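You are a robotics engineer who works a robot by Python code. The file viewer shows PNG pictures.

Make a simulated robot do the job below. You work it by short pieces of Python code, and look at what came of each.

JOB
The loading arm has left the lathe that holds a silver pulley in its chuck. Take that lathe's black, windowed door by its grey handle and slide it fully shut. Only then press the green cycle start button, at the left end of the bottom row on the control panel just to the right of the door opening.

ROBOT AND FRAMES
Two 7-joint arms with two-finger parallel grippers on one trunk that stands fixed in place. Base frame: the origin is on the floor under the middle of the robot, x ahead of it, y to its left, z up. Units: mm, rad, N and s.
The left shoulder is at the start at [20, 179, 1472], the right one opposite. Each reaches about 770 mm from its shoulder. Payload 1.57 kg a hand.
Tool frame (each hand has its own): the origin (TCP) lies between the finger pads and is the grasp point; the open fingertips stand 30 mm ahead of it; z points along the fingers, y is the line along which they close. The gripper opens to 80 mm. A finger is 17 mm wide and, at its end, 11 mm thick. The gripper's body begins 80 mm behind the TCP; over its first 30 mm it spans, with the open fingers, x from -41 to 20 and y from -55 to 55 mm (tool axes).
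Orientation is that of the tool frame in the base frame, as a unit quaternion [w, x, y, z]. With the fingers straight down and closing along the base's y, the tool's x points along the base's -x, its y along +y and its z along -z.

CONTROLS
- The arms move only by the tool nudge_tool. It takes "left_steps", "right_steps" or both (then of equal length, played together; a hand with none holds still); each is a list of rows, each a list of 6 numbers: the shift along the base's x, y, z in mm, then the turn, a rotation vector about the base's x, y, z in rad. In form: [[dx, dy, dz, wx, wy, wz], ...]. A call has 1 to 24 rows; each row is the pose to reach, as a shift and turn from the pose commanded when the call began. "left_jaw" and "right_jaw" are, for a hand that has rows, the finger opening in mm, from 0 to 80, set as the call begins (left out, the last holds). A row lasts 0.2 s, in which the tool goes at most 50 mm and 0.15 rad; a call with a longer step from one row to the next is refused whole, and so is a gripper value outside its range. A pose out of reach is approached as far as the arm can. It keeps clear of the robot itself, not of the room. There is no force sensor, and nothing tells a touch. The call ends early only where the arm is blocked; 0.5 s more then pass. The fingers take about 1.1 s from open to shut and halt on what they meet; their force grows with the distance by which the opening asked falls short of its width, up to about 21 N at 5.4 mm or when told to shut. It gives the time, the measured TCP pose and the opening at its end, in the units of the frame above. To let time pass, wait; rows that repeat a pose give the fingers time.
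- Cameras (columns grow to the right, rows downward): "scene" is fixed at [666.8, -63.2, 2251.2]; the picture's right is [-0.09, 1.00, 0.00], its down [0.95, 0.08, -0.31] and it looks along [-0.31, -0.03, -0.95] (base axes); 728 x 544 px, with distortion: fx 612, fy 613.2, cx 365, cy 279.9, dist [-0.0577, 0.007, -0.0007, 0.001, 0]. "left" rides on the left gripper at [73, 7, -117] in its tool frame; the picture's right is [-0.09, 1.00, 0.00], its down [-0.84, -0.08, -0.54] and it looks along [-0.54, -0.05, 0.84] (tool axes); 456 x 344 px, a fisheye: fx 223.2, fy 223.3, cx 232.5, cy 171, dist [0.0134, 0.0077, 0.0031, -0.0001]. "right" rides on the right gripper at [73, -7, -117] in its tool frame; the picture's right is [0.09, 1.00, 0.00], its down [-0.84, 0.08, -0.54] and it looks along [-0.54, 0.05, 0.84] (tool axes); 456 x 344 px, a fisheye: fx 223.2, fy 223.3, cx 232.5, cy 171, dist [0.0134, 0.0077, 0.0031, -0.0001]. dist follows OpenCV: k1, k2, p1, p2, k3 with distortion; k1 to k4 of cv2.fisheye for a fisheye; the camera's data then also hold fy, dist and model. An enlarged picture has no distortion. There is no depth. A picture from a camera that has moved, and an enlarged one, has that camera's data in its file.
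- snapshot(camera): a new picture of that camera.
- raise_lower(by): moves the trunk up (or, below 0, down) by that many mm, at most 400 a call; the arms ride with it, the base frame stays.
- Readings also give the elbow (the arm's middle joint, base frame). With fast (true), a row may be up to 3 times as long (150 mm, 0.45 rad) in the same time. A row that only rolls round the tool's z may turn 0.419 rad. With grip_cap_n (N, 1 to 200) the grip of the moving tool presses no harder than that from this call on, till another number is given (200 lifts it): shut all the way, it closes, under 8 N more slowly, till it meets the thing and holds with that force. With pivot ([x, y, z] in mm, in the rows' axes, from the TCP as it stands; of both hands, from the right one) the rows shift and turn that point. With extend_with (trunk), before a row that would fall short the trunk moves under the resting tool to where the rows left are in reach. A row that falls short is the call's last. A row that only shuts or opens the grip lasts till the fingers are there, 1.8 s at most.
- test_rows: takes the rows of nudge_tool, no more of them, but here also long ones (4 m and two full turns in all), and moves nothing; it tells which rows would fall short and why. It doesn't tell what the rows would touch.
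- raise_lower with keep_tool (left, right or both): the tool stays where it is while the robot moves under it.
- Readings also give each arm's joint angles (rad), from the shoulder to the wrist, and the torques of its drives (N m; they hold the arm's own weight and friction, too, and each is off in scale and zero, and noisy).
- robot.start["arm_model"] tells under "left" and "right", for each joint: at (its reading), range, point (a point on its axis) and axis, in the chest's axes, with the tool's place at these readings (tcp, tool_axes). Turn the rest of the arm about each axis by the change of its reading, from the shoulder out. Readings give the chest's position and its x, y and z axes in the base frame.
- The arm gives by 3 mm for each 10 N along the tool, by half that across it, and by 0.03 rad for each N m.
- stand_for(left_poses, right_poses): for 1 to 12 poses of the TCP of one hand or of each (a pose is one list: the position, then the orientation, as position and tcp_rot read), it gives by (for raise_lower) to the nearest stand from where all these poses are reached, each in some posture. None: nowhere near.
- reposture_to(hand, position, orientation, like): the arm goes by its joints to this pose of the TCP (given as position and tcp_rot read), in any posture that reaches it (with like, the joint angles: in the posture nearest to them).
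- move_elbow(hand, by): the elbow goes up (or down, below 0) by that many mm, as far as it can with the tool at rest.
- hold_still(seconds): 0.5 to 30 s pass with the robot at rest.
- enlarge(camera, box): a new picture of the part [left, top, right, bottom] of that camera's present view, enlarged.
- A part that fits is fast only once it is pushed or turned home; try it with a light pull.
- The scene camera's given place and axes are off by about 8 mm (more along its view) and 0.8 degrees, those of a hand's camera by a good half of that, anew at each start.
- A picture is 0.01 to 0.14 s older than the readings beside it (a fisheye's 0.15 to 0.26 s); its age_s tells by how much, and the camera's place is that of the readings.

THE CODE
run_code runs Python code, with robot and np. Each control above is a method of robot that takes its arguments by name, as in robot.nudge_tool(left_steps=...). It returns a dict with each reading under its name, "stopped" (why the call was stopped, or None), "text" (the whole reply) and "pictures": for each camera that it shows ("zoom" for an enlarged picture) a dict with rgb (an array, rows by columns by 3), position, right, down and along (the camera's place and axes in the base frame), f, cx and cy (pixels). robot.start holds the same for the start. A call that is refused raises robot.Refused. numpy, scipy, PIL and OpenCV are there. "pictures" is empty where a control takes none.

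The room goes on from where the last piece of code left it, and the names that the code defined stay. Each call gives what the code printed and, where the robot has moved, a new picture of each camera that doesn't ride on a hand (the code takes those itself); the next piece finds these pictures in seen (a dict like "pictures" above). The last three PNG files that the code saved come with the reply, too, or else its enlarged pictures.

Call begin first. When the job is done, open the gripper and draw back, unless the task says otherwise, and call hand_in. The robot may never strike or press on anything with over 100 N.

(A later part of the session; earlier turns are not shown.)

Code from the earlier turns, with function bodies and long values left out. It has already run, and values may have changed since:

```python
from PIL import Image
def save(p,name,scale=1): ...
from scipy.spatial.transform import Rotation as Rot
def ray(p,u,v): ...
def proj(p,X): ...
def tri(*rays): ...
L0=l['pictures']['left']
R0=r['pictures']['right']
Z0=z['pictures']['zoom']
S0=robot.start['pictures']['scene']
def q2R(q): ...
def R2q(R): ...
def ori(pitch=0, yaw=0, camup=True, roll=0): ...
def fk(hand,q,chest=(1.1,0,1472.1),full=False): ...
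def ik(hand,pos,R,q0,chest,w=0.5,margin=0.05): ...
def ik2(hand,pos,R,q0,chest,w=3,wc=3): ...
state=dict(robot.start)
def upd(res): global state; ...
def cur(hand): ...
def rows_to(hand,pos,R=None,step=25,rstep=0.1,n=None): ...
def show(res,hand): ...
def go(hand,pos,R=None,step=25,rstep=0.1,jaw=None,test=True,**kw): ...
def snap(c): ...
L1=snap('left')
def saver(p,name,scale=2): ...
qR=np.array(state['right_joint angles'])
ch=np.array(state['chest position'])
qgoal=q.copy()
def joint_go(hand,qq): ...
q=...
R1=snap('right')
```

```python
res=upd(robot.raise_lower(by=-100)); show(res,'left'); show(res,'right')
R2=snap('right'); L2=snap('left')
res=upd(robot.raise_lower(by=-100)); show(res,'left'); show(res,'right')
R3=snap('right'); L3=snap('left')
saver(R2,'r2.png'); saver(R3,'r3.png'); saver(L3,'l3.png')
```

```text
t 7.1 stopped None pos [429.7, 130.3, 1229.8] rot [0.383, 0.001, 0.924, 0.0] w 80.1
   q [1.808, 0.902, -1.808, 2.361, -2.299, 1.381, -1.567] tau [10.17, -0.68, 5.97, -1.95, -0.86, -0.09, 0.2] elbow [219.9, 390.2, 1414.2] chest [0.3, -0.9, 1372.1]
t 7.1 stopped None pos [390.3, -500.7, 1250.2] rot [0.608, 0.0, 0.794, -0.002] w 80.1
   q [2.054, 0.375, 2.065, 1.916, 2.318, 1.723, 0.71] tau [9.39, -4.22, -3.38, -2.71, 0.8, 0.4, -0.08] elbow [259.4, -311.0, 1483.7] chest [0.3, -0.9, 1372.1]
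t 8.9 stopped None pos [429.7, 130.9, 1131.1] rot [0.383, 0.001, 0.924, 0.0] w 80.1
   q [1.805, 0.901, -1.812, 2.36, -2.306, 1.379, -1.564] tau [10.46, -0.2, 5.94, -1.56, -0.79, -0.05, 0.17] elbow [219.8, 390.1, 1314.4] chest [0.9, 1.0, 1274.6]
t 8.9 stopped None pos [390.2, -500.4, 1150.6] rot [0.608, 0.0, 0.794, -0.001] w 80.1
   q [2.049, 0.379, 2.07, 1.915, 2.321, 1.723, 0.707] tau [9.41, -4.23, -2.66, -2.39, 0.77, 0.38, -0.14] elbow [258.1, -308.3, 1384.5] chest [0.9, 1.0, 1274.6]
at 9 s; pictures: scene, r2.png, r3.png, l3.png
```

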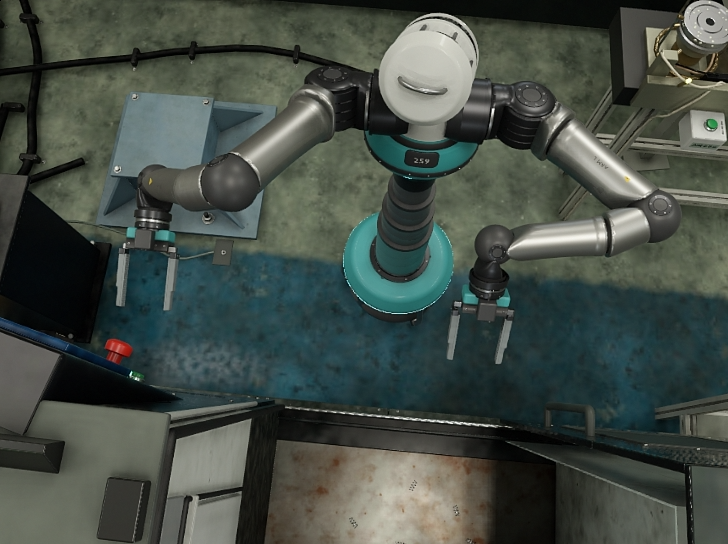

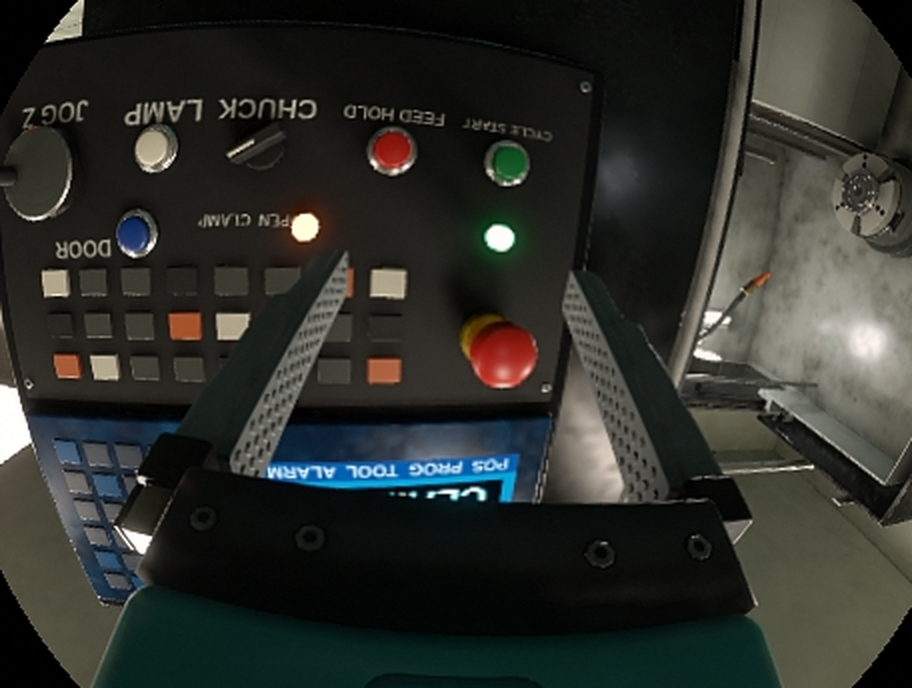

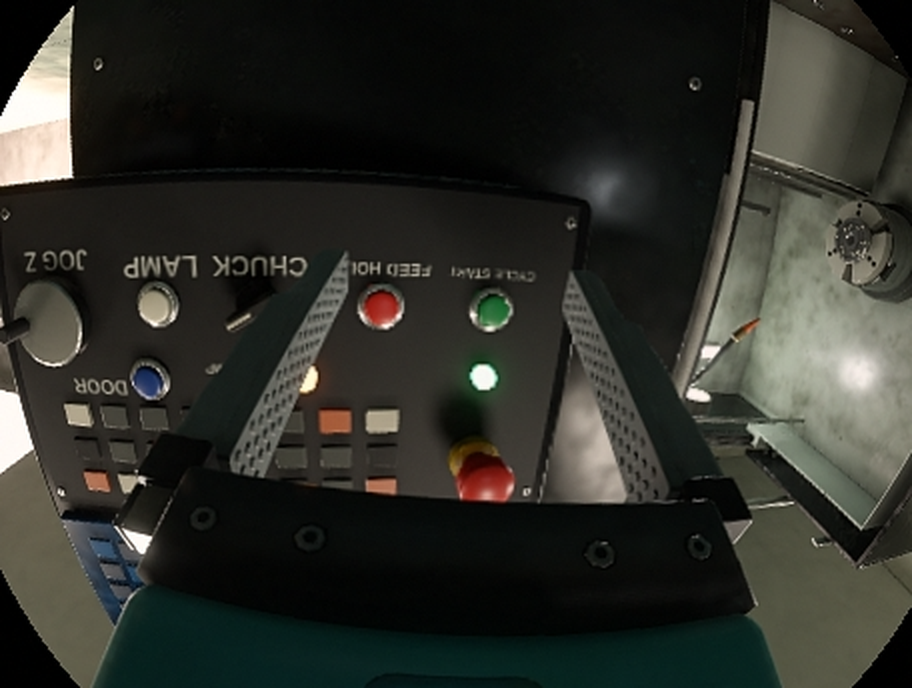

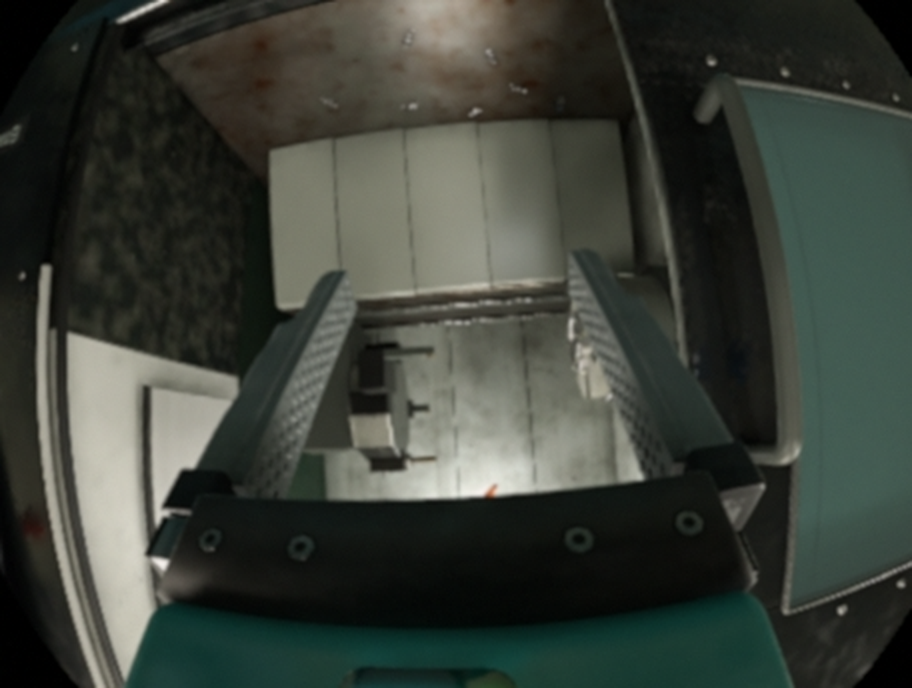

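```python
print('green',tri(ray(R0,403/2,374/2),ray(R1,521/2,21/2),ray(R2,509/2,162/2),ray(R3,492/2,310/2)))
print('red',tri(ray(R2,392/2,150/2),ray(R3,381/2,307/2),ray(R0,325/2,352/2)))
print('white',tri(ray(R2,152/2,147/2),ray(R3,153/2,305/2),ray(R0,177/2,305/2)))
print('screw bl',tri(ray(R2,586/2,87/2),ray(R3,571/2,223/2),ray(R0,459/2,353/2)))
print('screw tl',tri(ray(R1,566/2,260/2),ray(R2,546/2,388/2),ray(R3,527/2,491/2)))
print('screw tr',tri(ray(R1,8/2,253/2),ray(R2,28/2,384/2),ray(R3,61/2,492/2)))
print('handle low base',tri(ray(L0,686/2,232/2),ray(L3,702/2,116/2),ray(Z0,177,182)))
print('handle low corner',tri(ray(L0,690/2,207/2),ray(L3,724/2,84/2),ray(Z0,180,120)))
print('handle up corner',tri(ray(L0,783/2,314/2),ray(L1,728/2,158/2),ray(L3,790/2,452/2),ray(Z0,302,130)))
go('left',[420,305,1150],ori(45,0,False))
L4=snap('left'); saver(L4,'l4.png')
```

```text
green (array([ 548.5, -475.8, 1180.4]), [1.3, 1.2, 1.1, 0.5])
red (array([ 530.7, -548.1, 1180.2]), [1.0, 0.5, 1.2])
white (array([ 493.8, -694.7, 1180. ]), [3.2, 1.5, 4.6])
screw bl (array([ 563.7, -425.1, 1116.5]), [0.6, 0.6, 0.3])
screw tl (array([ 569.6, -424.4, 1341.3]), [0.2, 0.2, 0.1])
screw tr (array([ 476. , -821.4, 1341.1]), [1.2, 0.5, 1.2])
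handle low base (array([533.9, 310.2, 957.1]), [5.4, 2.0, 4.3])
handle low corner (array([492.6, 309. , 963.9]), [6.1, 3.3, 3.3])
handle up corner (array([ 527.4,  312.9, 1196.6]), [6.4, 0.8, 4.9, 5.6])
t 10.9 stopped None pos [421.0, 307.0, 1148.5] rot [0.383, 0.001, 0.924, 0.001] w 80.1
   q [1.85, 1.538, -1.766, 2.292, -2.093, 1.075, -2.251] tau [6.94, -2.25, 6.56, -1.23, -0.59, -0.34, 0.15] elbow [56.4, 471.0, 1277.2] chest [0.9, 1.0, 1274.5]
at 11 s; pictures: scene, l4.png
```

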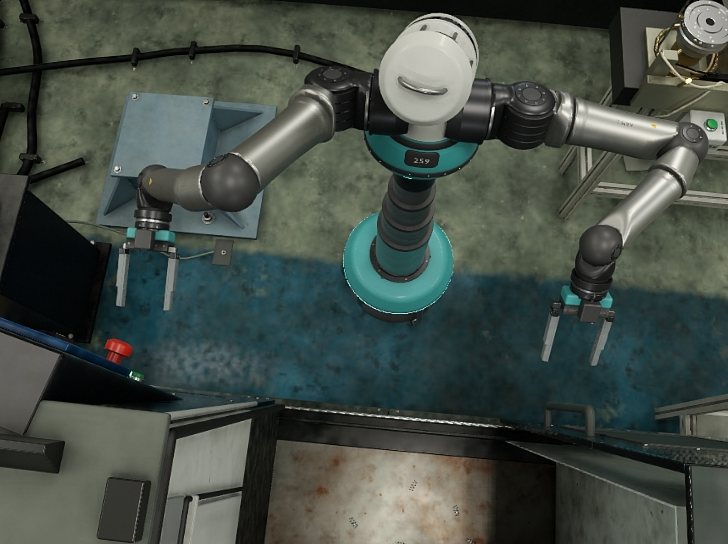

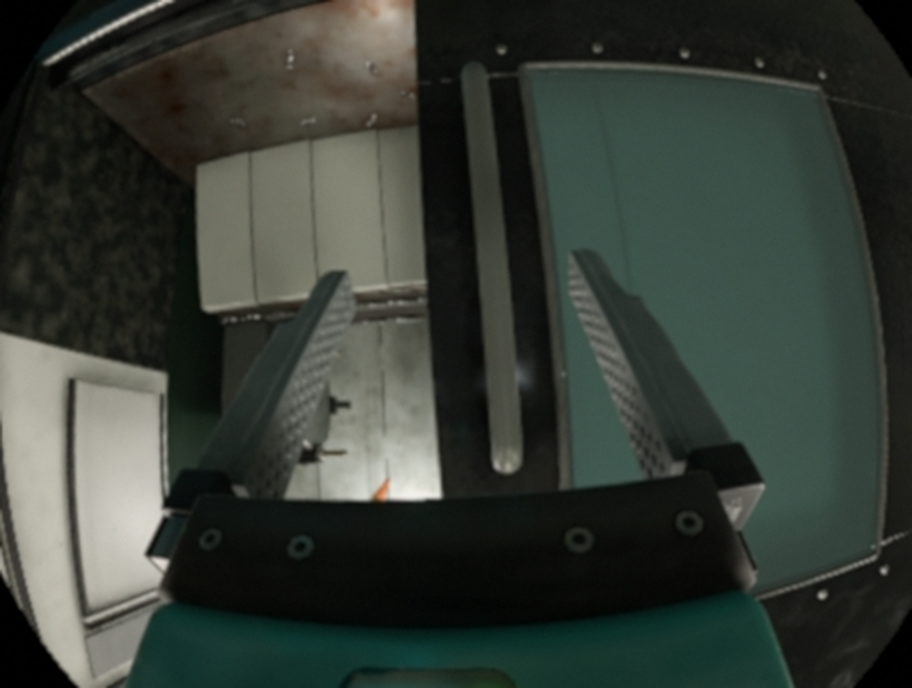

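```python
h=lambda p,u,v: ray(p,(u-0.5)/2,(v-0.5)/2)
for a,b in [((711,61),(502,50)),((785,72),(597,48)),((846,85),(685,53)),((896,98),(759,63))]:
    print('screw',tri(h(L3,*a),h(L4,*b)))
print('upper screw1',tri(h(L3,842,610),h(L1,762,389)),'2',tri(h(L3,901,584),h(L1,834,379)))
print('low corner',tri(h(L3,724,84),h(L4,473,72)))
print('up corner',tri(h(L3,790,452),h(L4,507,460)),tri(h(L3,790,452),h(L4,507,460),h(L1,728,158)))
# bar as the cut of two planes
def plane(p,pts):
    D=np.array([h(p,*a)[1] for a in pts]); n=np.linalg.svd(D)[2][-1]; return n,n@p['position'],D@n
A=plane(L3,[(738,120),(755,180),(771,250),(783,330),(789,400)]); B=plane(L4,[(478,120),(485,190),(493,270),(501,360),(506,430)])
print(A[2],B[2])
for zz in (1000,1100,1150,1190):
    M=np.array([A[0][:2],B[0][:2]]); print(zz,np.linalg.solve(M,[A[1]-A[0][2]*zz,B[1]-B[0][2]*zz]))
im=Image.fromarray(L3['rgb'][20:260,330:430]).resize((400,960),Image.BICUBIC)
im2=Image.fromarray(L4['rgb'][20:260,195:295]).resize((400,960),Image.BICUBIC)
W=Image.new('RGB',(800,960));W.paste(im,(0,0));W.paste(im2,(400,0))
Image.fromarray((255*(np.array(W)/255)**0.6).astype('uint8')).save('c.png')
```

```text
screw (array([538.7, 345.4, 887.1]), [1.0, 1.0])
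screw (array([537.1, 423.3, 888.9]), [0.9, 0.9])
screw (array([537.4, 503.1, 888.7]), [0.6, 0.6])
screw (array([535.2, 578.4, 891.9]), [0.7, 0.7])
upper screw1 (array([ 585.4,  370.7, 1339.4]), [30.7, 30.7]) 2 (array([ 593.4,  453.9, 1341.8]), [27.5, 27.5])
low corner (array([505.7, 319.3, 947.1]), [0.6, 0.6])
up corner (array([ 535.6,  319. , 1192.7]), [0.3, 0.3]) (array([ 534.8,  318.5, 1192.4]), [0.1, 0.7, 0.6])
[-0.  0. -0.  0. -0.] [-0.  0. -0. -0.  0.]
1000 [509.82 319.11]
1100 [523.4  319.45]
1150 [530.19 319.62]
1190 [535.63 319.76]
at 11 s; pictures: c.png
```

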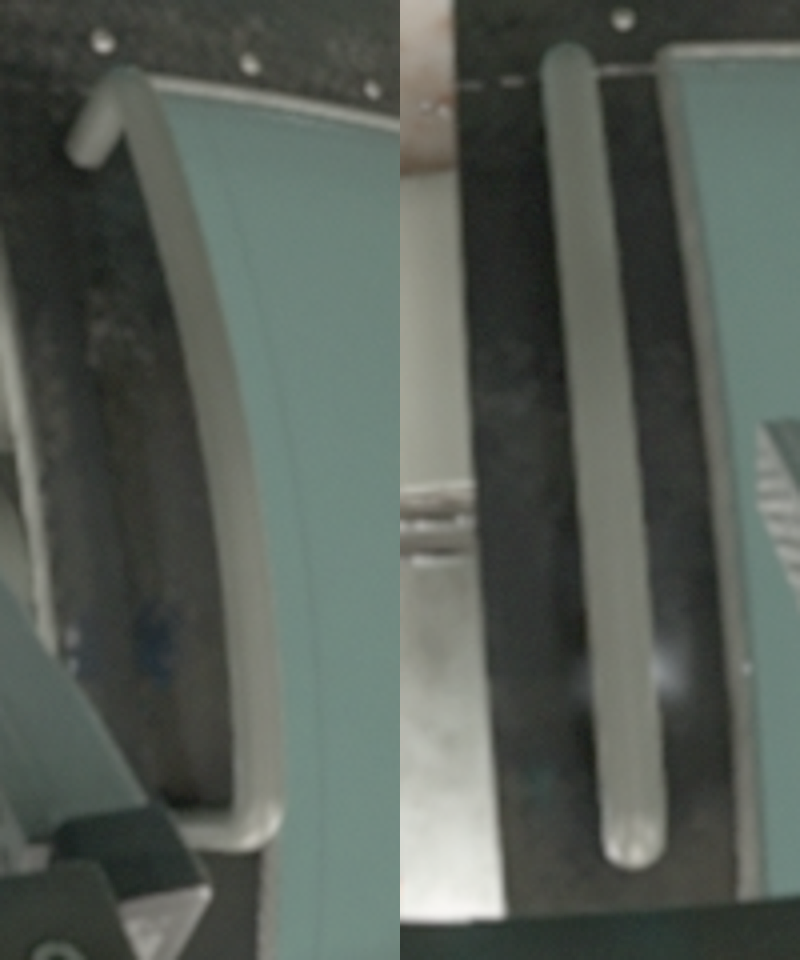

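```python
def hit(r_,x0=539+2,z0=888,k=0.136):
    o,d=r_; t=(x0+k*(o[2]-z0)-o[0])/(d[0]-k*d[2]); return (o+t*d).round(1)
print('door edge',[hit(h(L4,*a)) for a in [(416,30),(423,200),(441,490)]],[hit(h(L3,*a)) for a in [(612,15),(668,230)]])
print('strip end',tri(h(L3,45,267),h(R3,747,102),h(L1,93,109)))
print('screw',tri(h(L3,22,275),h(R3,695,84),h(L1,68,124)))
print('sill end',tri(h(L3,118,19),h(L4,46,62),h(L0,328,200)))
# fingertip check
p,R=cur('left')
for sgn in(1,-1): print(proj(L4,p+R.apply([0,40*sgn,30]))*2+.5)
ax=np.array([0.136,0,1]);ax/=np.linalg.norm(ax)
def oriD(pitch,yaw): return Rot.from_rotvec(ax*np.radians(yaw))*ori(pitch,0,False)
ch=np.array(state['chest position'])
for pitch,y0,y1 in [(38,-20,-20),(38,-25,-25),(38,-10,-30),(32,-20,-20)]:
    q=np.array(state['left_joint angles']); print(pitch,y0,y1)
    for s in np.linspace(0,1,7):
        pp=np.array([525,319-s*580,1140])
        q,e=ik2('left',pp,oriD(pitch,y0+(y1-y0)*s),q,ch); pts=fk('left',q,ch,True)[2]
        print(' ',pp,q,round(e,1),pts[3],pts[5])
```

```text
door edge [array([536.3, 276.7, 853.3]), array([ 558.4,  276.4, 1016. ]), array([ 585.2,  275.1, 1213. ])] [array([534.2, 268.1, 838.3]), array([ 561. ,  269.5, 1035.3])]
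strip end (array([ 559.9, -292.5,  993.3]), [1.6, 4.2, 2.6])
screw (array([ 561. , -341.5,  993.8]), [2.0, 2.4, 0.4])
sill end (array([ 520.8, -270.6,  672.3]), [1.2, 5.1, 5.5])
[574.58 285.75]
[361.15 302.9 ]
38 -20 -20
  [ 525.  319. 1140.] [ 1.89  1.34 -1.97  1.77 -1.61  0.56 -2.98] 6.2 [ 111.97  457.64 1292.78] [ 367.9   374.75 1267.27]
  [ 525.    222.33 1140.  ] [ 1.77  1.2  -1.83  1.94 -2.    0.64 -2.48] 0.1 [ 151.73  441.23 1293.13] [ 370.39  284.5  1267.81]
  [ 525.    125.67 1140.  ] [ 1.67  0.96 -1.72  2.   -2.26  0.83 -2.12] 0.1 [ 209.21  403.63 1289.28] [ 370.41  187.81 1267.83]
  [ 525.   29. 1140.] [ 1.64  0.67 -1.67  1.95 -2.37  1.   -1.9 ] 0.0 [ 265.92  339.55 1287.61] [ 370.4    91.12 1267.83]
  [ 525.    -67.67 1140.  ] [ 1.65  0.35 -1.68  1.79 -2.4   1.1  -1.77] 0.0 [ 303.17  255.02 1292.51] [ 370.38   -5.55 1267.83]
  [ 525.   -164.33 1140.  ] [ 1.67  0.03 -1.71  1.5  -2.36  1.1  -1.73] 0.0 [ 311.8   159.84 1298.23] [ 370.37 -102.2  1267.82]
  [ 525. -261. 1140.] [ 1.65 -0.34 -1.71  1.03 -2.29  1.04 -1.82] 0.1 [ 285.65   56.8  1291.16] [ 370.32 -198.76 1267.8 ]
38 -25 -25
  [ 525.  319. 1140.] [ 2.07  1.32 -2.2   1.8  -1.58  0.48 -2.98] 27.2 [ 112.68  456.24 1305.83] [ 364.73  368.1  1264.33]
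  [ 525.    222.33 1140.  ] [ 1.91  1.19 -2.02  1.89 -1.8   0.52 -2.69] 0.0 [ 149.83  440.79 1307.23] [ 376.35  299.06 1266.95]
  [ 525.    125.67 1140.  ] [ 1.76  0.98 -1.83  1.97 -2.16  0.69 -2.22] 0.1 [ 203.48  407.24 1301.3 ] [ 376.42  202.44 1267.02]
  [ 525.   29. 1140.] [ 1.68  0.71 -1.73  1.94 -2.32  0.87 -1.98] 0.1 [ 259.77  347.8  1295.81] [ 376.41  105.74 1267.01]
  [ 525.    -67.67 1140.  ] [ 1.66  0.4  -1.7   1.79 -2.37  0.98 -1.84] 0.0 [ 299.63  266.57 1295.71] [ 376.39    9.07 1267.01]
  [ 525.   -164.33 1140.  ] [ 1.67  0.07 -1.71  1.52 -2.35  1.01 -1.79] 0.0 [ 312.42  173.09 1298.28] [ 376.37  -87.59 1267.  ]
  [ 525. -261. 1140.] [ 1.65 -0.29 -1.71  1.08 -2.27  0.97 -1.87] 0.1 [ 291.93   71.35 1291.65] [ 376.33 -184.17 1266.98]
38 -10 -30
  [ 525.  319. 1140.] [ 1.7   1.34 -1.74  1.86 -1.96  0.68 -2.59] 0.1 [ 114.33  457.36 1281.79] [ 362.17  350.47 1268.86]
  [ 525.    222.33 1140.  ] [ 1.64  1.18 -1.67  1.99 -2.18  0.8  -2.28] 0.1 [ 158.17  438.5  1280.6 ] [ 364.39  264.27 1268.63]
  [ 525.    125.67 1140.  ] [ 1.6   0.95 -1.62  2.02 -2.31  0.93 -2.07] 0.0 [ 213.83  400.13 1277.84] [ 367.1   177.78 1268.27]
  [ 525.   29. 1140.] [ 1.59  0.68 -1.62  1.95 -2.38  1.03 -1.94] 0.0 [ 265.88  340.13 1277.54] [ 370.39   91.12 1267.82]
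  [ 525.    -67.67 1140.  ] [ 1.6   0.39 -1.64  1.79 -2.39  1.06 -1.86] 0.0 [ 301.12  263.98 1282.14] [ 374.24    4.25 1267.3 ]
  [ 525.   -164.33 1140.  ] [ 1.63  0.09 -1.66  1.53 -2.36  1.01 -1.85] 0.0 [ 313.15  178.45 1288.13] [ 378.65  -82.84 1266.69]
  [ 525. -261. 1140.] [ 1.62 -0.23 -1.68  1.12 -2.27  0.9  -1.96] 0.1 [ 297.35   85.13 1286.38] [ 383.57 -170.16 1265.99]
32 -20 -20
  [ 525.  319. 1140.] [ 1.84  1.38 -1.96  1.8  -1.65  0.42 -2.98] 3.1 [ 101.54  461.24 1285.23] [ 357.18  381.32 1249.43]
  [ 525.    222.33 1140.  ] [ 1.66  1.24 -1.76  1.98 -2.2   0.56 -2.36] 0.1 [ 141.69  446.63 1279.41] [ 358.43  287.99 1249.77]
  [ 525.    125.67 1140.  ] [ 1.54  1.   -1.63  2.05 -2.46  0.8  -2.03] 0.1 [ 201.35  410.41 1267.87] [ 358.42  191.26 1249.76]
  [ 525.   29. 1140.] [ 1.52  0.7  -1.59  2.01 -2.57  1.02 -1.85] 0.1 [ 261.24  346.48 1260.87] [ 358.4    94.57 1249.76]
  [ 525.    -67.67 1140.  ] [ 1.55  0.38 -1.63  1.84 -2.6   1.13 -1.73] 0.0 [ 301.83  261.58 1266.84] [ 358.39   -2.11 1249.76]
  [ 525.   -164.33 1140.  ] [ 1.6   0.05 -1.69  1.56 -2.56  1.14 -1.65] 0.0 [ 313.08  165.94 1279.77] [ 358.37  -98.77 1249.75]
  [ 525. -261. 1140.] [ 1.61 -0.31 -1.72  1.11 -2.47  1.05 -1.69] 0.1 [ 289.32   64.   1281.37] [ 358.34 -195.35 1249.73]
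at 11 s; pictures: none, as the robot has not moved
```

```python
Rg=ori(40,0,False); zt=Rg.apply([0,0,1])
G=np.array([525,320.5,1140.])
go('left',G-zt*55,Rg,step=15,jaw=60)
L5=snap('left'); saver(L5,'l5.png')
z=robot.enlarge(camera='scene',box=[510,320,670,460]); Z5=z['pictures']['zoom']; save(Z5,'z.png')
print([proj(L5,[523.4+0.136*(zz-1100),319.5,zz])*2+.5 for zz in (1000,1100,1140)])
```

```text
t 12.3 stopped None pos [481.9, 318.3, 1175.3] rot [0.422, -0.001, 0.907, 0.001] w 60.1
   q [1.831, 1.407, -1.728, 2.077, -2.096, 0.984, -2.299] tau [7.98, -1.16, 7.04, -1.47, -0.7, -0.51, 0.16] elbow [95.8, 462.8, 1295.2] chest [1.0, 1.1, 1274.5]
[array([444.92,   9.3 ]), array([459.52, 181.74]), array([466.77, 270.53])]
at 12 s; pictures: scene, l5.png, z.png
```

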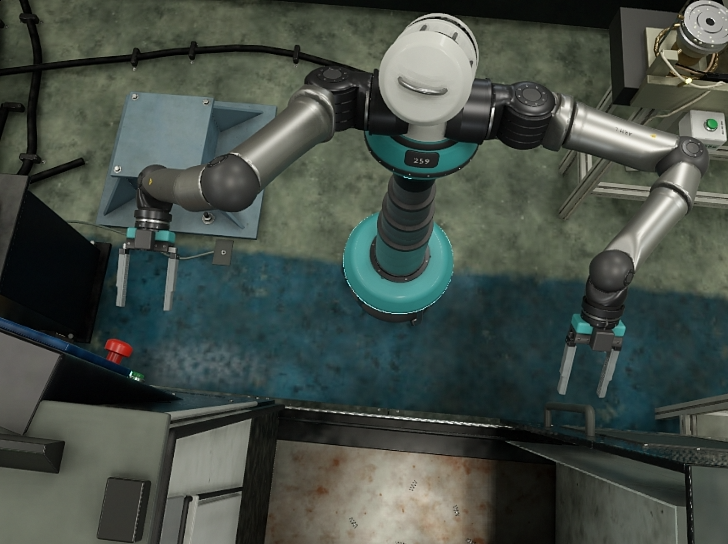

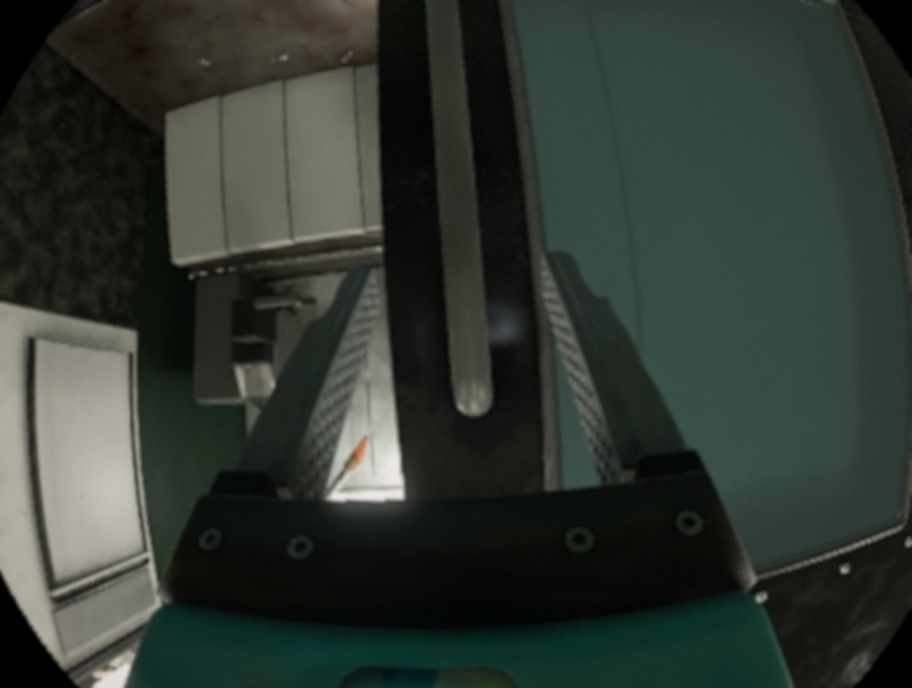

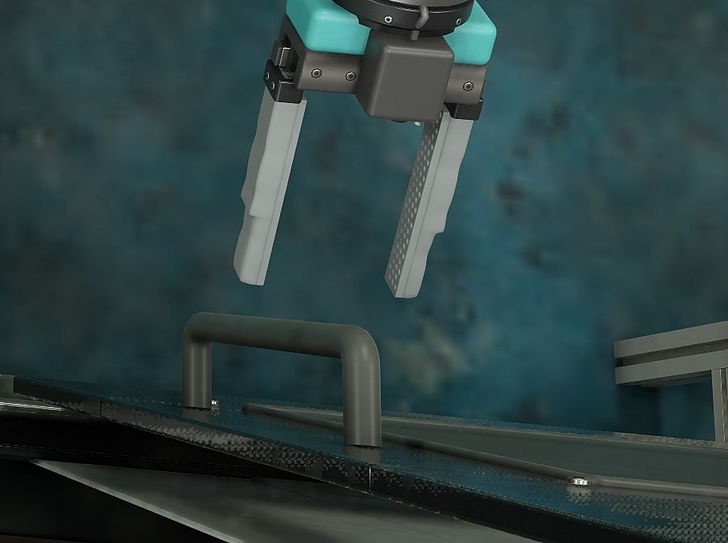

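```python
go('left',G,Rg,step=10)
L6=snap('left'); saver(L6,'l6.png')
z=robot.enlarge(camera='scene',box=[510,350,640,460]); Z6=z['pictures']['zoom']; save(Z6,'z.png')
```

```text
t 13.9 stopped None pos [525.5, 319.9, 1141.9] rot [0.422, -0.001, 0.907, 0.0] w 60.1
   q [1.813, 1.281, -1.847, 1.906, -2.155, 0.846, -2.258] tau [10.11, -1.42, 7.54, -1.63, -0.61, -0.43, 0.17] elbow [127.2, 450.6, 1289.8] chest [-1.6, 0.2, 1273.0]
at 14 s; pictures: scene, l6.png, z.png
```

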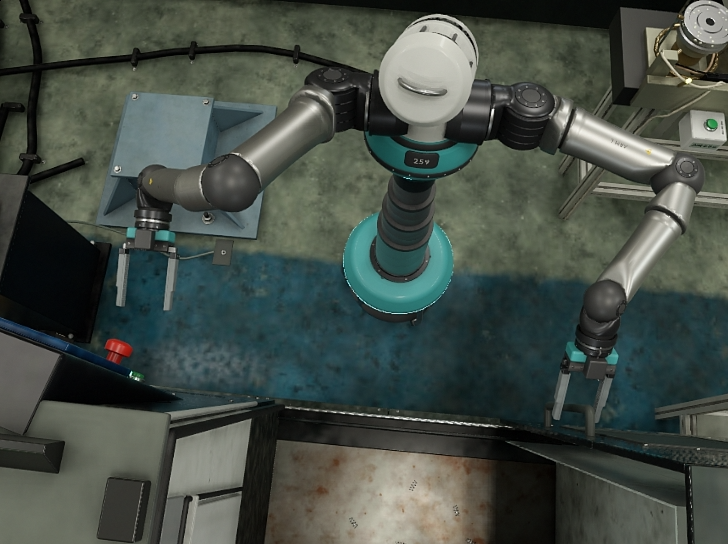

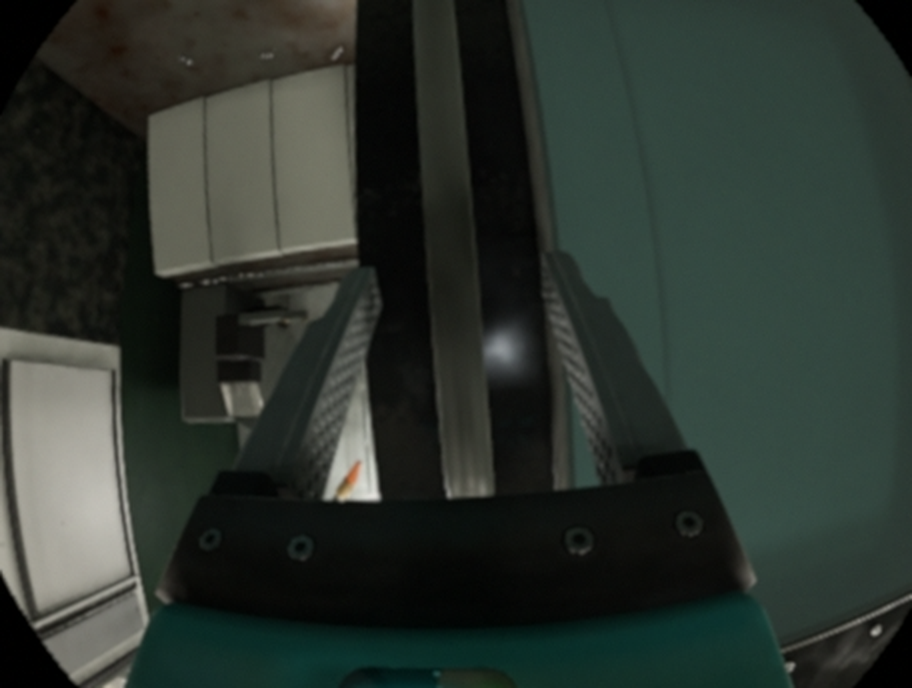

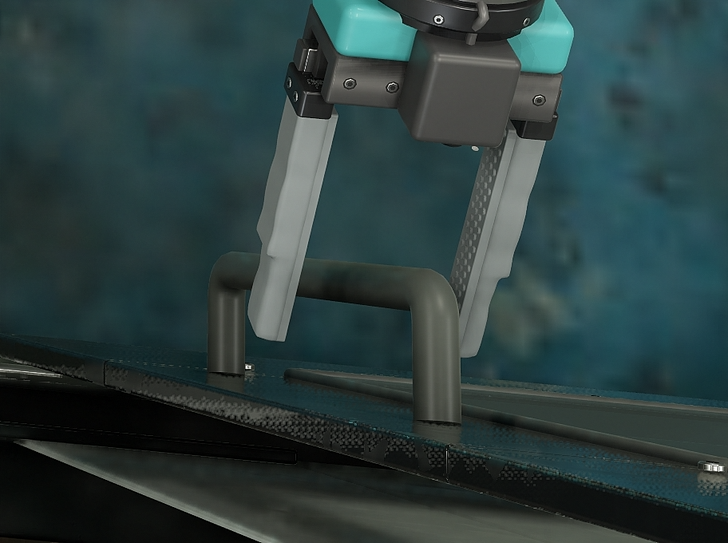

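```python
res=upd(robot.nudge_tool(left_steps=[[1.5,-1,0,0,0,0]]*7,left_jaw=0)); show(res,'left')
L7=snap('left'); saver(L7,'l7.png')
z=robot.enlarge(camera='scene',box=[510,350,640,460]); save(z['pictures']['zoom'],'z.png')
P0,Rg0=cur('left')
def slide_rows(y_to,step=10):
    p,R=cur('left'); n=int(np.ceil(abs(y_to-p[1])/step)); rows=[]
    for s in np.arange(1,n+1)/n:
        y=p[1]+(y_to-p[1])*s; yaw=-20*np.clip((319-y)/500,0,1)
        rows.append([float(x) for x in np.r_[np.array([P0[0],y,P0[2]])-p,(oriD(40,yaw)*R.inv()).as_rotvec()]])
    return rows
print(robot.test_rows(left_steps=slide_rows(-260,25))['text'])
```

```text
t 15.3 stopped None pos [527.0, 318.9, 1141.1] rot [0.422, 0.0, 0.906, -0.002] w 15.8
   q [1.808, 1.278, -1.843, 1.894, -2.143, 0.833, -2.274] tau [10.13, -1.83, 7.48, -1.28, -0.33, -0.57, 0.24] elbow [125.6, 447.7, 1291.2] chest [-1.5, 0.3, 1273.1]
every row is in reach
at 15 s; pictures: scene, l7.png, z.png
```

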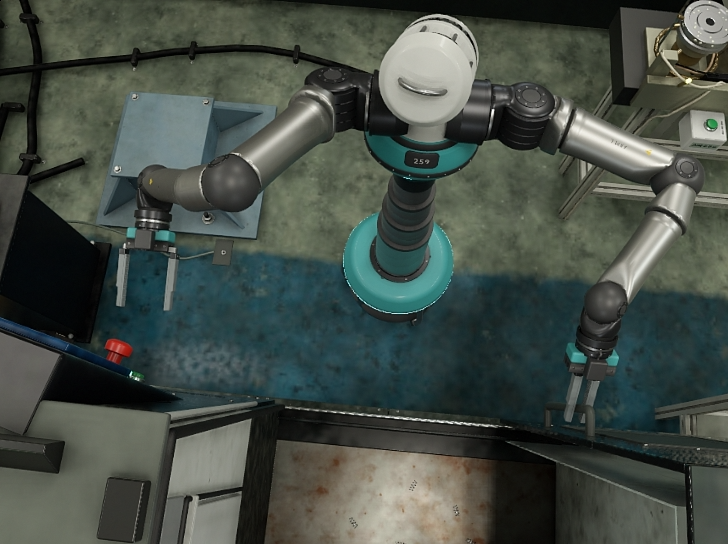

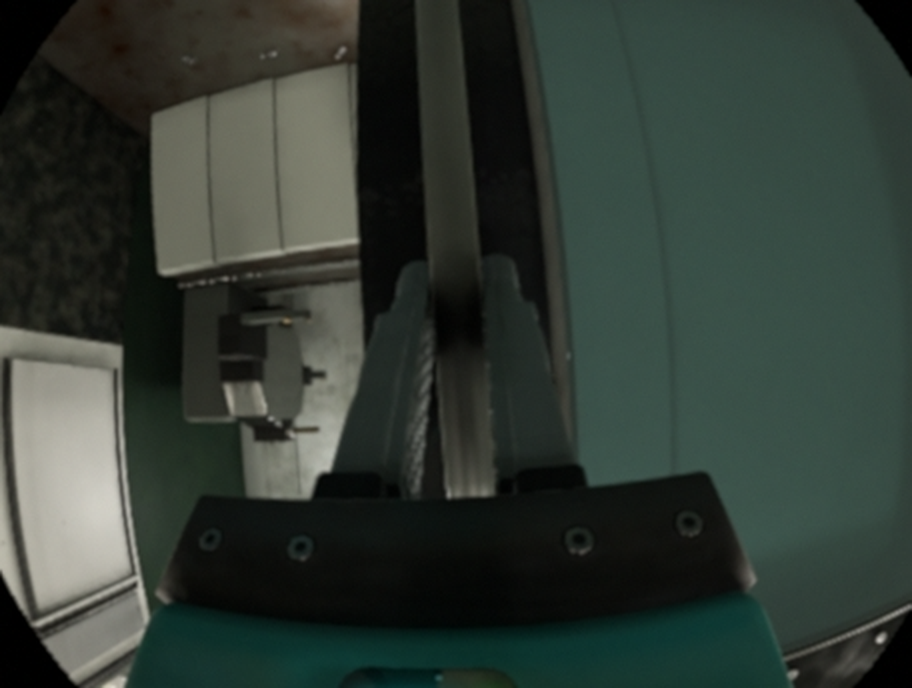

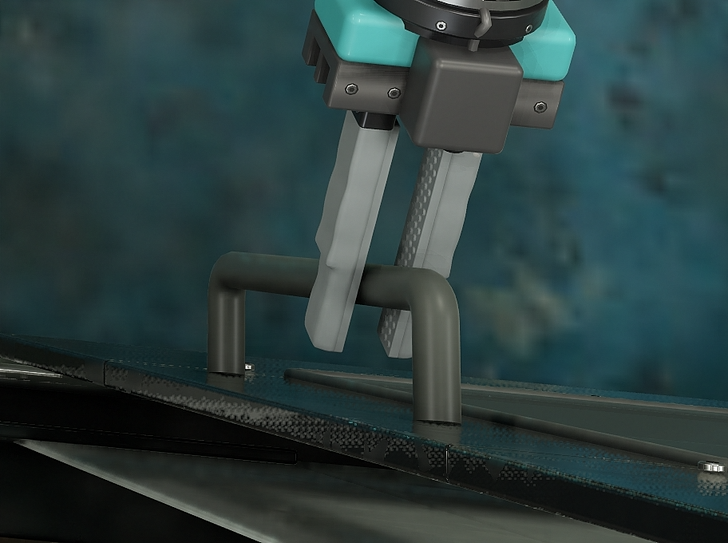

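```python
CMD=[P0.copy(),Rg0]
def jac(hand,q):
    ch=np.array(state['chest position']); p,R=fk(hand,q,ch); J=np.zeros((6,7))
    for i in range(7):
        qq=np.array(q,float); qq[i]+=1e-4; p2,R2_=fk(hand,qq,ch)
        J[:3,i]=(p2-p)/1e-4/1000; J[3:,i]=Rot.from_matrix(R2_@R.T).as_rotvec()/1e-4
    return J
def slide(y_to,step=10,x=None,hold=0):
    p,R=CMD; n=int(np.ceil(abs(y_to-p[1])/step)); rows=[]
    x=p[0] if x is None else x
    for s in np.arange(1,n+1)/n:
        y=p[1]+(y_to-p[1])*s; yaw=-20*np.clip((319-y)/500,0,1)
        T=np.array([p[0]+(x-p[0])*s,y,P0[2]]); RT=oriD(40,yaw)
        rows.append([float(v) for v in np.r_[T-p,(RT*R.inv()).as_rotvec()]])
    rows+= [rows[-1]]*hold
    res=upd(robot.nudge_tool(left_steps=rows)); show(res,'left')
    CMD[0],CMD[1]=T,RT
    pm,Rm=cur('left'); print('   err',pm-T,(Rm*RT.inv()).as_rotvec()*1000,'mrad')
    return res
slide(289,5)
print(jac('left',state['left_joint angles'])[1])
L8=snap('left'); saver(L8,'l8.png')
z=robot.enlarge(camera='scene',box=[490,350,620,460]); save(z['pictures']['zoom'],'z.png')
```

```text
t 17.0 stopped None pos [526.6, 298.8, 1139.7] rot [0.424, -0.002, 0.906, 0.002] w 15.8
   q [1.794, 1.232, -1.829, 1.936, -2.21, 0.888, -2.171] tau [9.68, -7.85, 8.35, 3.1, 0.58, -2.7, -0.06] elbow [140.1, 443.8, 1289.6] chest [-1.6, 1.5, 1271.5]
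   err [-0.4  9.8 -1.4] [ 4.73 -2.78 26.07] mrad
[ 0.    0.47 -0.08 -0.39 -0.09  0.17  0.  ]
at 17 s; pictures: scene, l8.png, z.png
```

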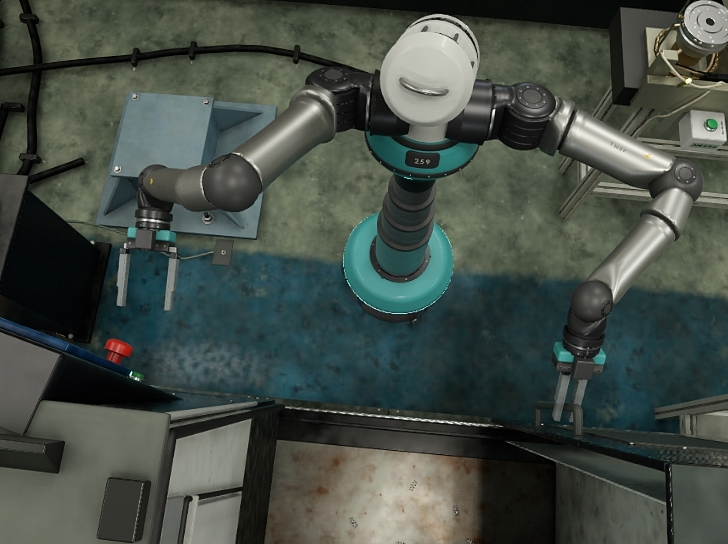

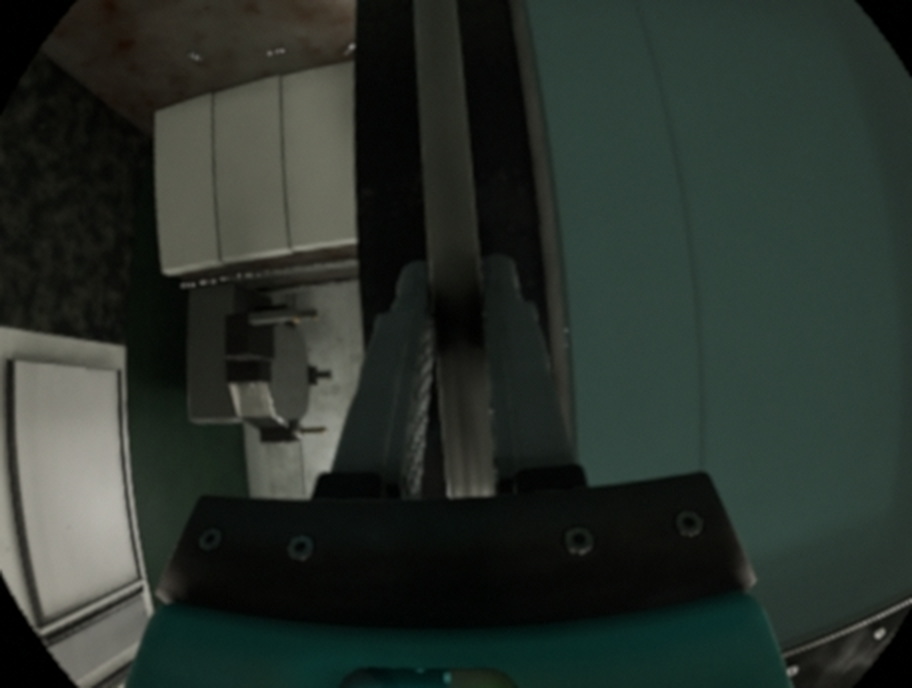

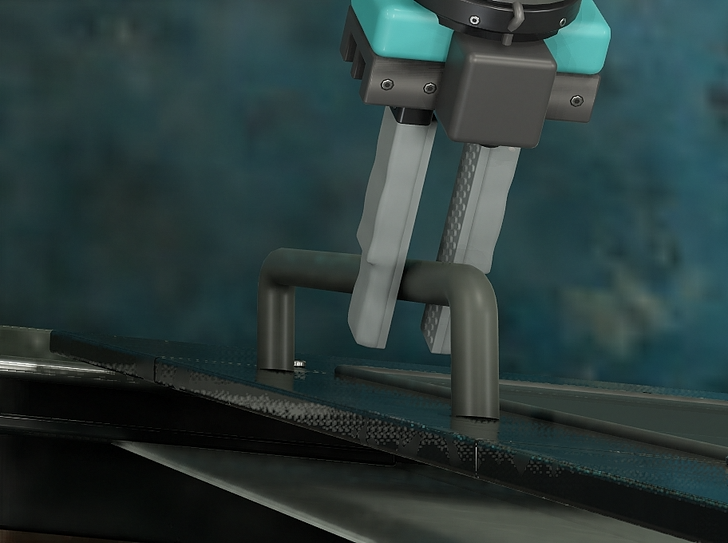

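```python
slide(70,10)
L9=snap('left'); saver(L9,'l9.png')
def zoom_at(X,w=130,hh=100,name='z.png'):
    u,v=proj(S0,X); b=[int(u-w/2),int(v-hh/2),int(u+w/2),int(v+hh/2)]
    z=robot.enlarge(camera='scene',box=b)['pictures']['zoom']; save(z,name); return z
zoom_at(cur('left')[0])
```

```text
t 21.8 stopped None pos [525.6, 78.0, 1139.9] rot [0.423, 0.064, 0.903, -0.04] w 15.9
   q [1.754, 0.709, -1.772, 1.981, -2.332, 1.117, -1.768] tau [12.84, -4.67, 8.38, -0.2, -0.59, -2.55, -0.02] elbow [256.0, 347.3, 1307.9] chest [-1.0, 1.3, 1268.0]
   err [-1.4  8.  -1.2] [ 4.69 -3.64 22.33] mrad
at 22 s; pictures: scene, l9.png, z.png
```

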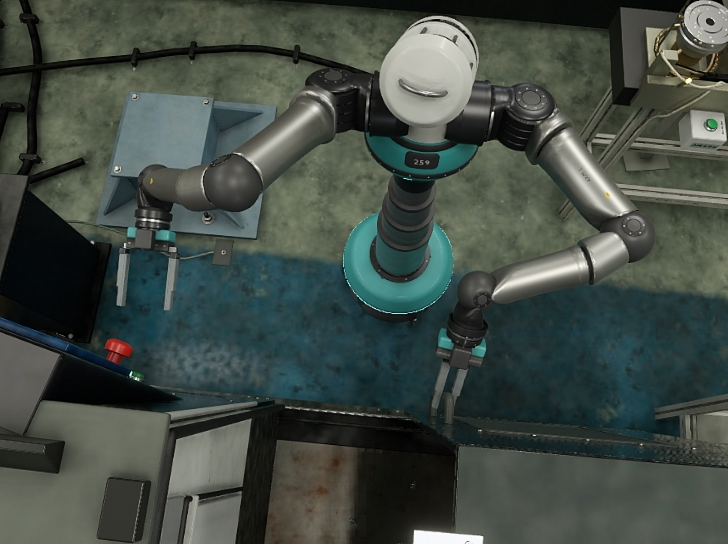

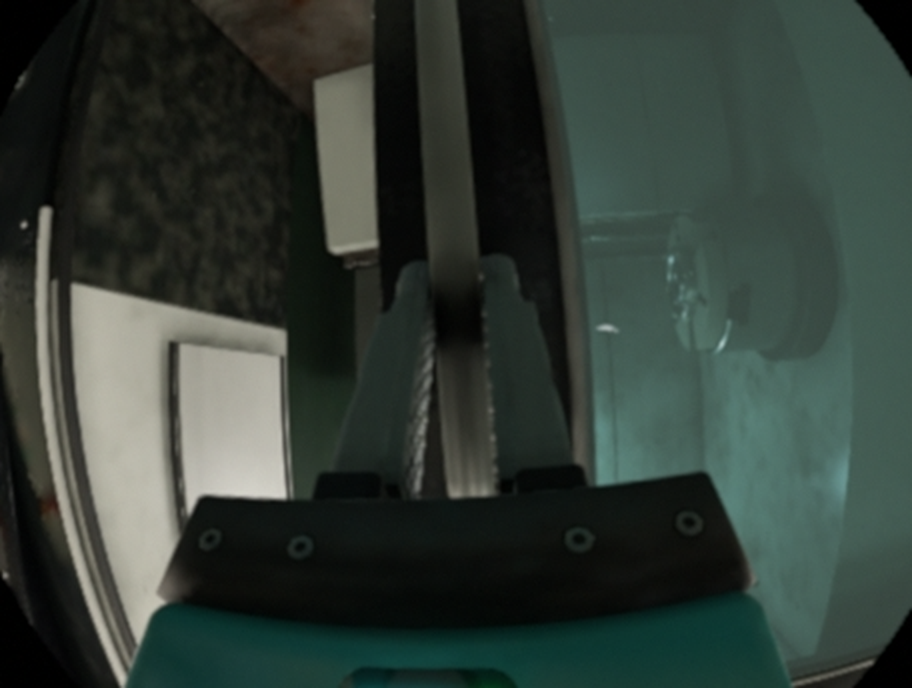

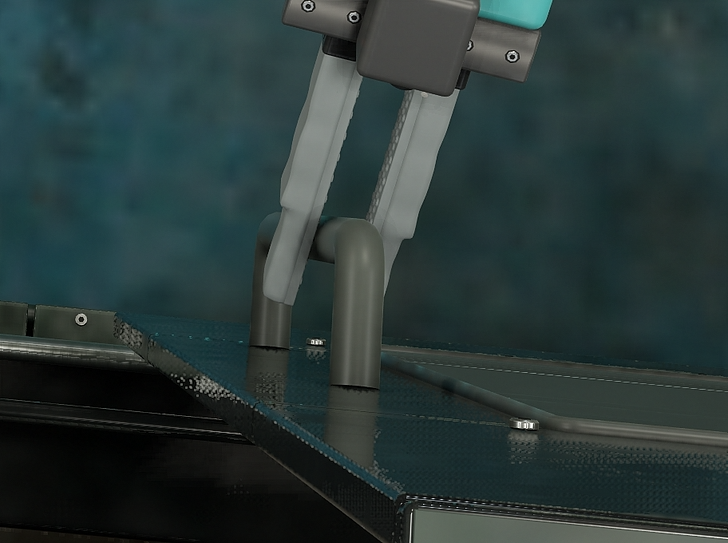

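```python
slide(-170,10)
L10=snap('left'); saver(L10,'l10.png')
R4=snap('right'); saver(R4,'r4.png')
zoom_at(cur('left')[0]+[60,-60,100],220,165)
```

```text
t 27.0 stopped None pos [525.6, -162.9, 1140.5] rot [0.416, 0.138, 0.895, -0.086] w 15.9
   q [1.705, 0.003, -1.716, 1.45, -2.274, 1.108, -1.754] tau [16.36, -1.78, 9.43, -2.52, -1.61, -2.13, 0.04] elbow [307.9, 153.9, 1304.7] chest [-0.8, 1.3, 1268.5]
   err [-1.4  7.1 -0.6] [ 6.92  1.62 14.04] mrad
at 27 s; pictures: scene, l10.png, r4.png, z.png
```

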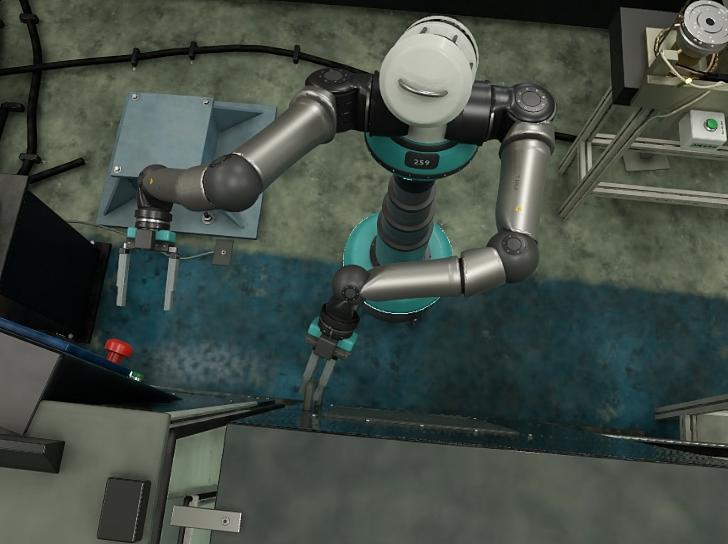

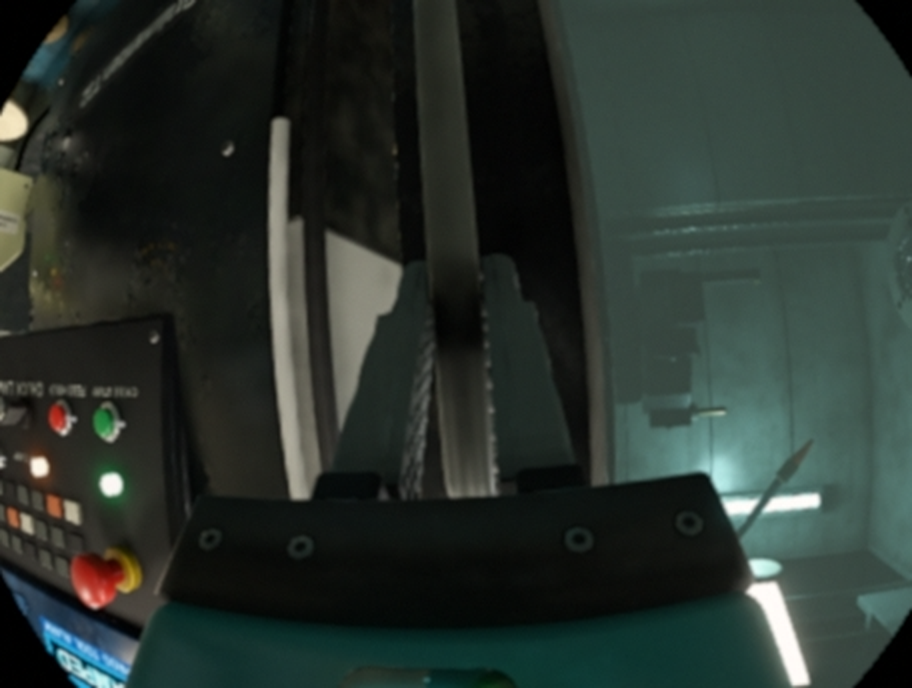

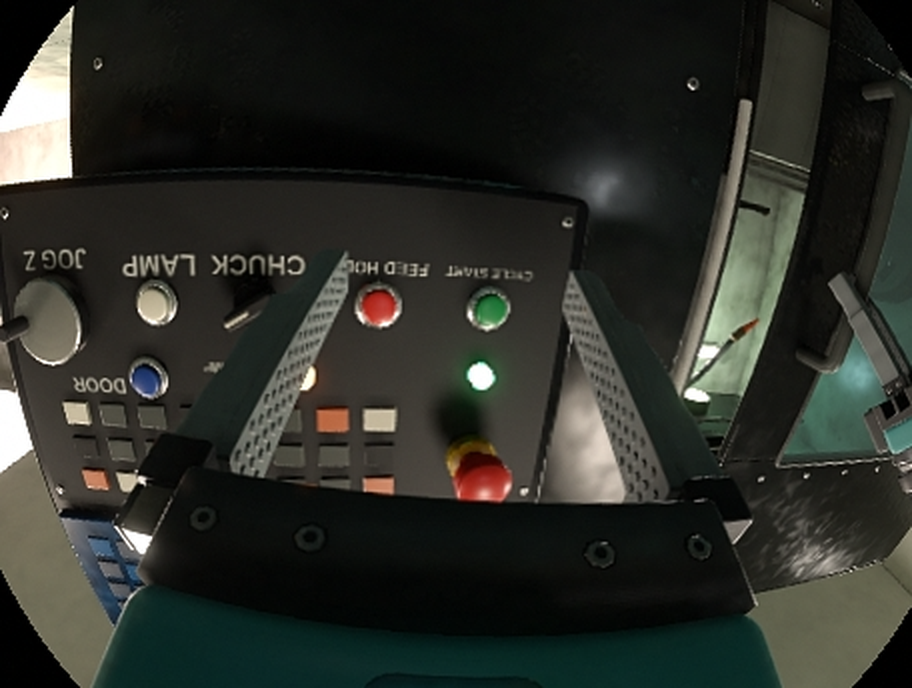

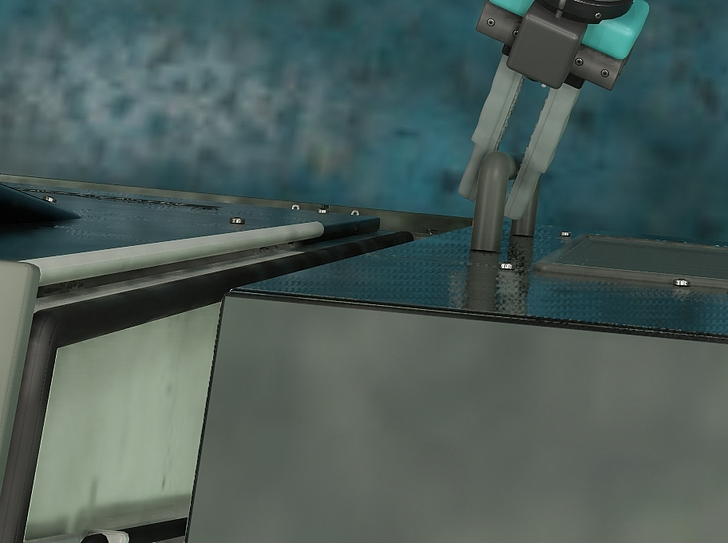

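```python
slide(-220,6,x=526)
R5=snap('right'); saver(R5,'r5.png')
z=robot.enlarge(camera='scene',box=[90,364,330,544]); save(z['pictures']['zoom'],'z.png')
```

```text
t 29.1 stopped None pos [525.8, -212.9, 1140.7] rot [0.415, 0.139, 0.895, -0.088] w 15.8
   q [1.689, -0.175, -1.707, 1.232, -2.244, 1.091, -1.799] tau [14.81, -3.03, 8.26, -0.87, -1.12, -2.76, 0.05] elbow [301.0, 101.2, 1300.9] chest [-1.0, 1.3, 1268.3]
   err [-0.2  7.1 -0.4] [ 5.52  3.78 18.02] mrad
at 29 s; pictures: scene, r5.png, z.png
```

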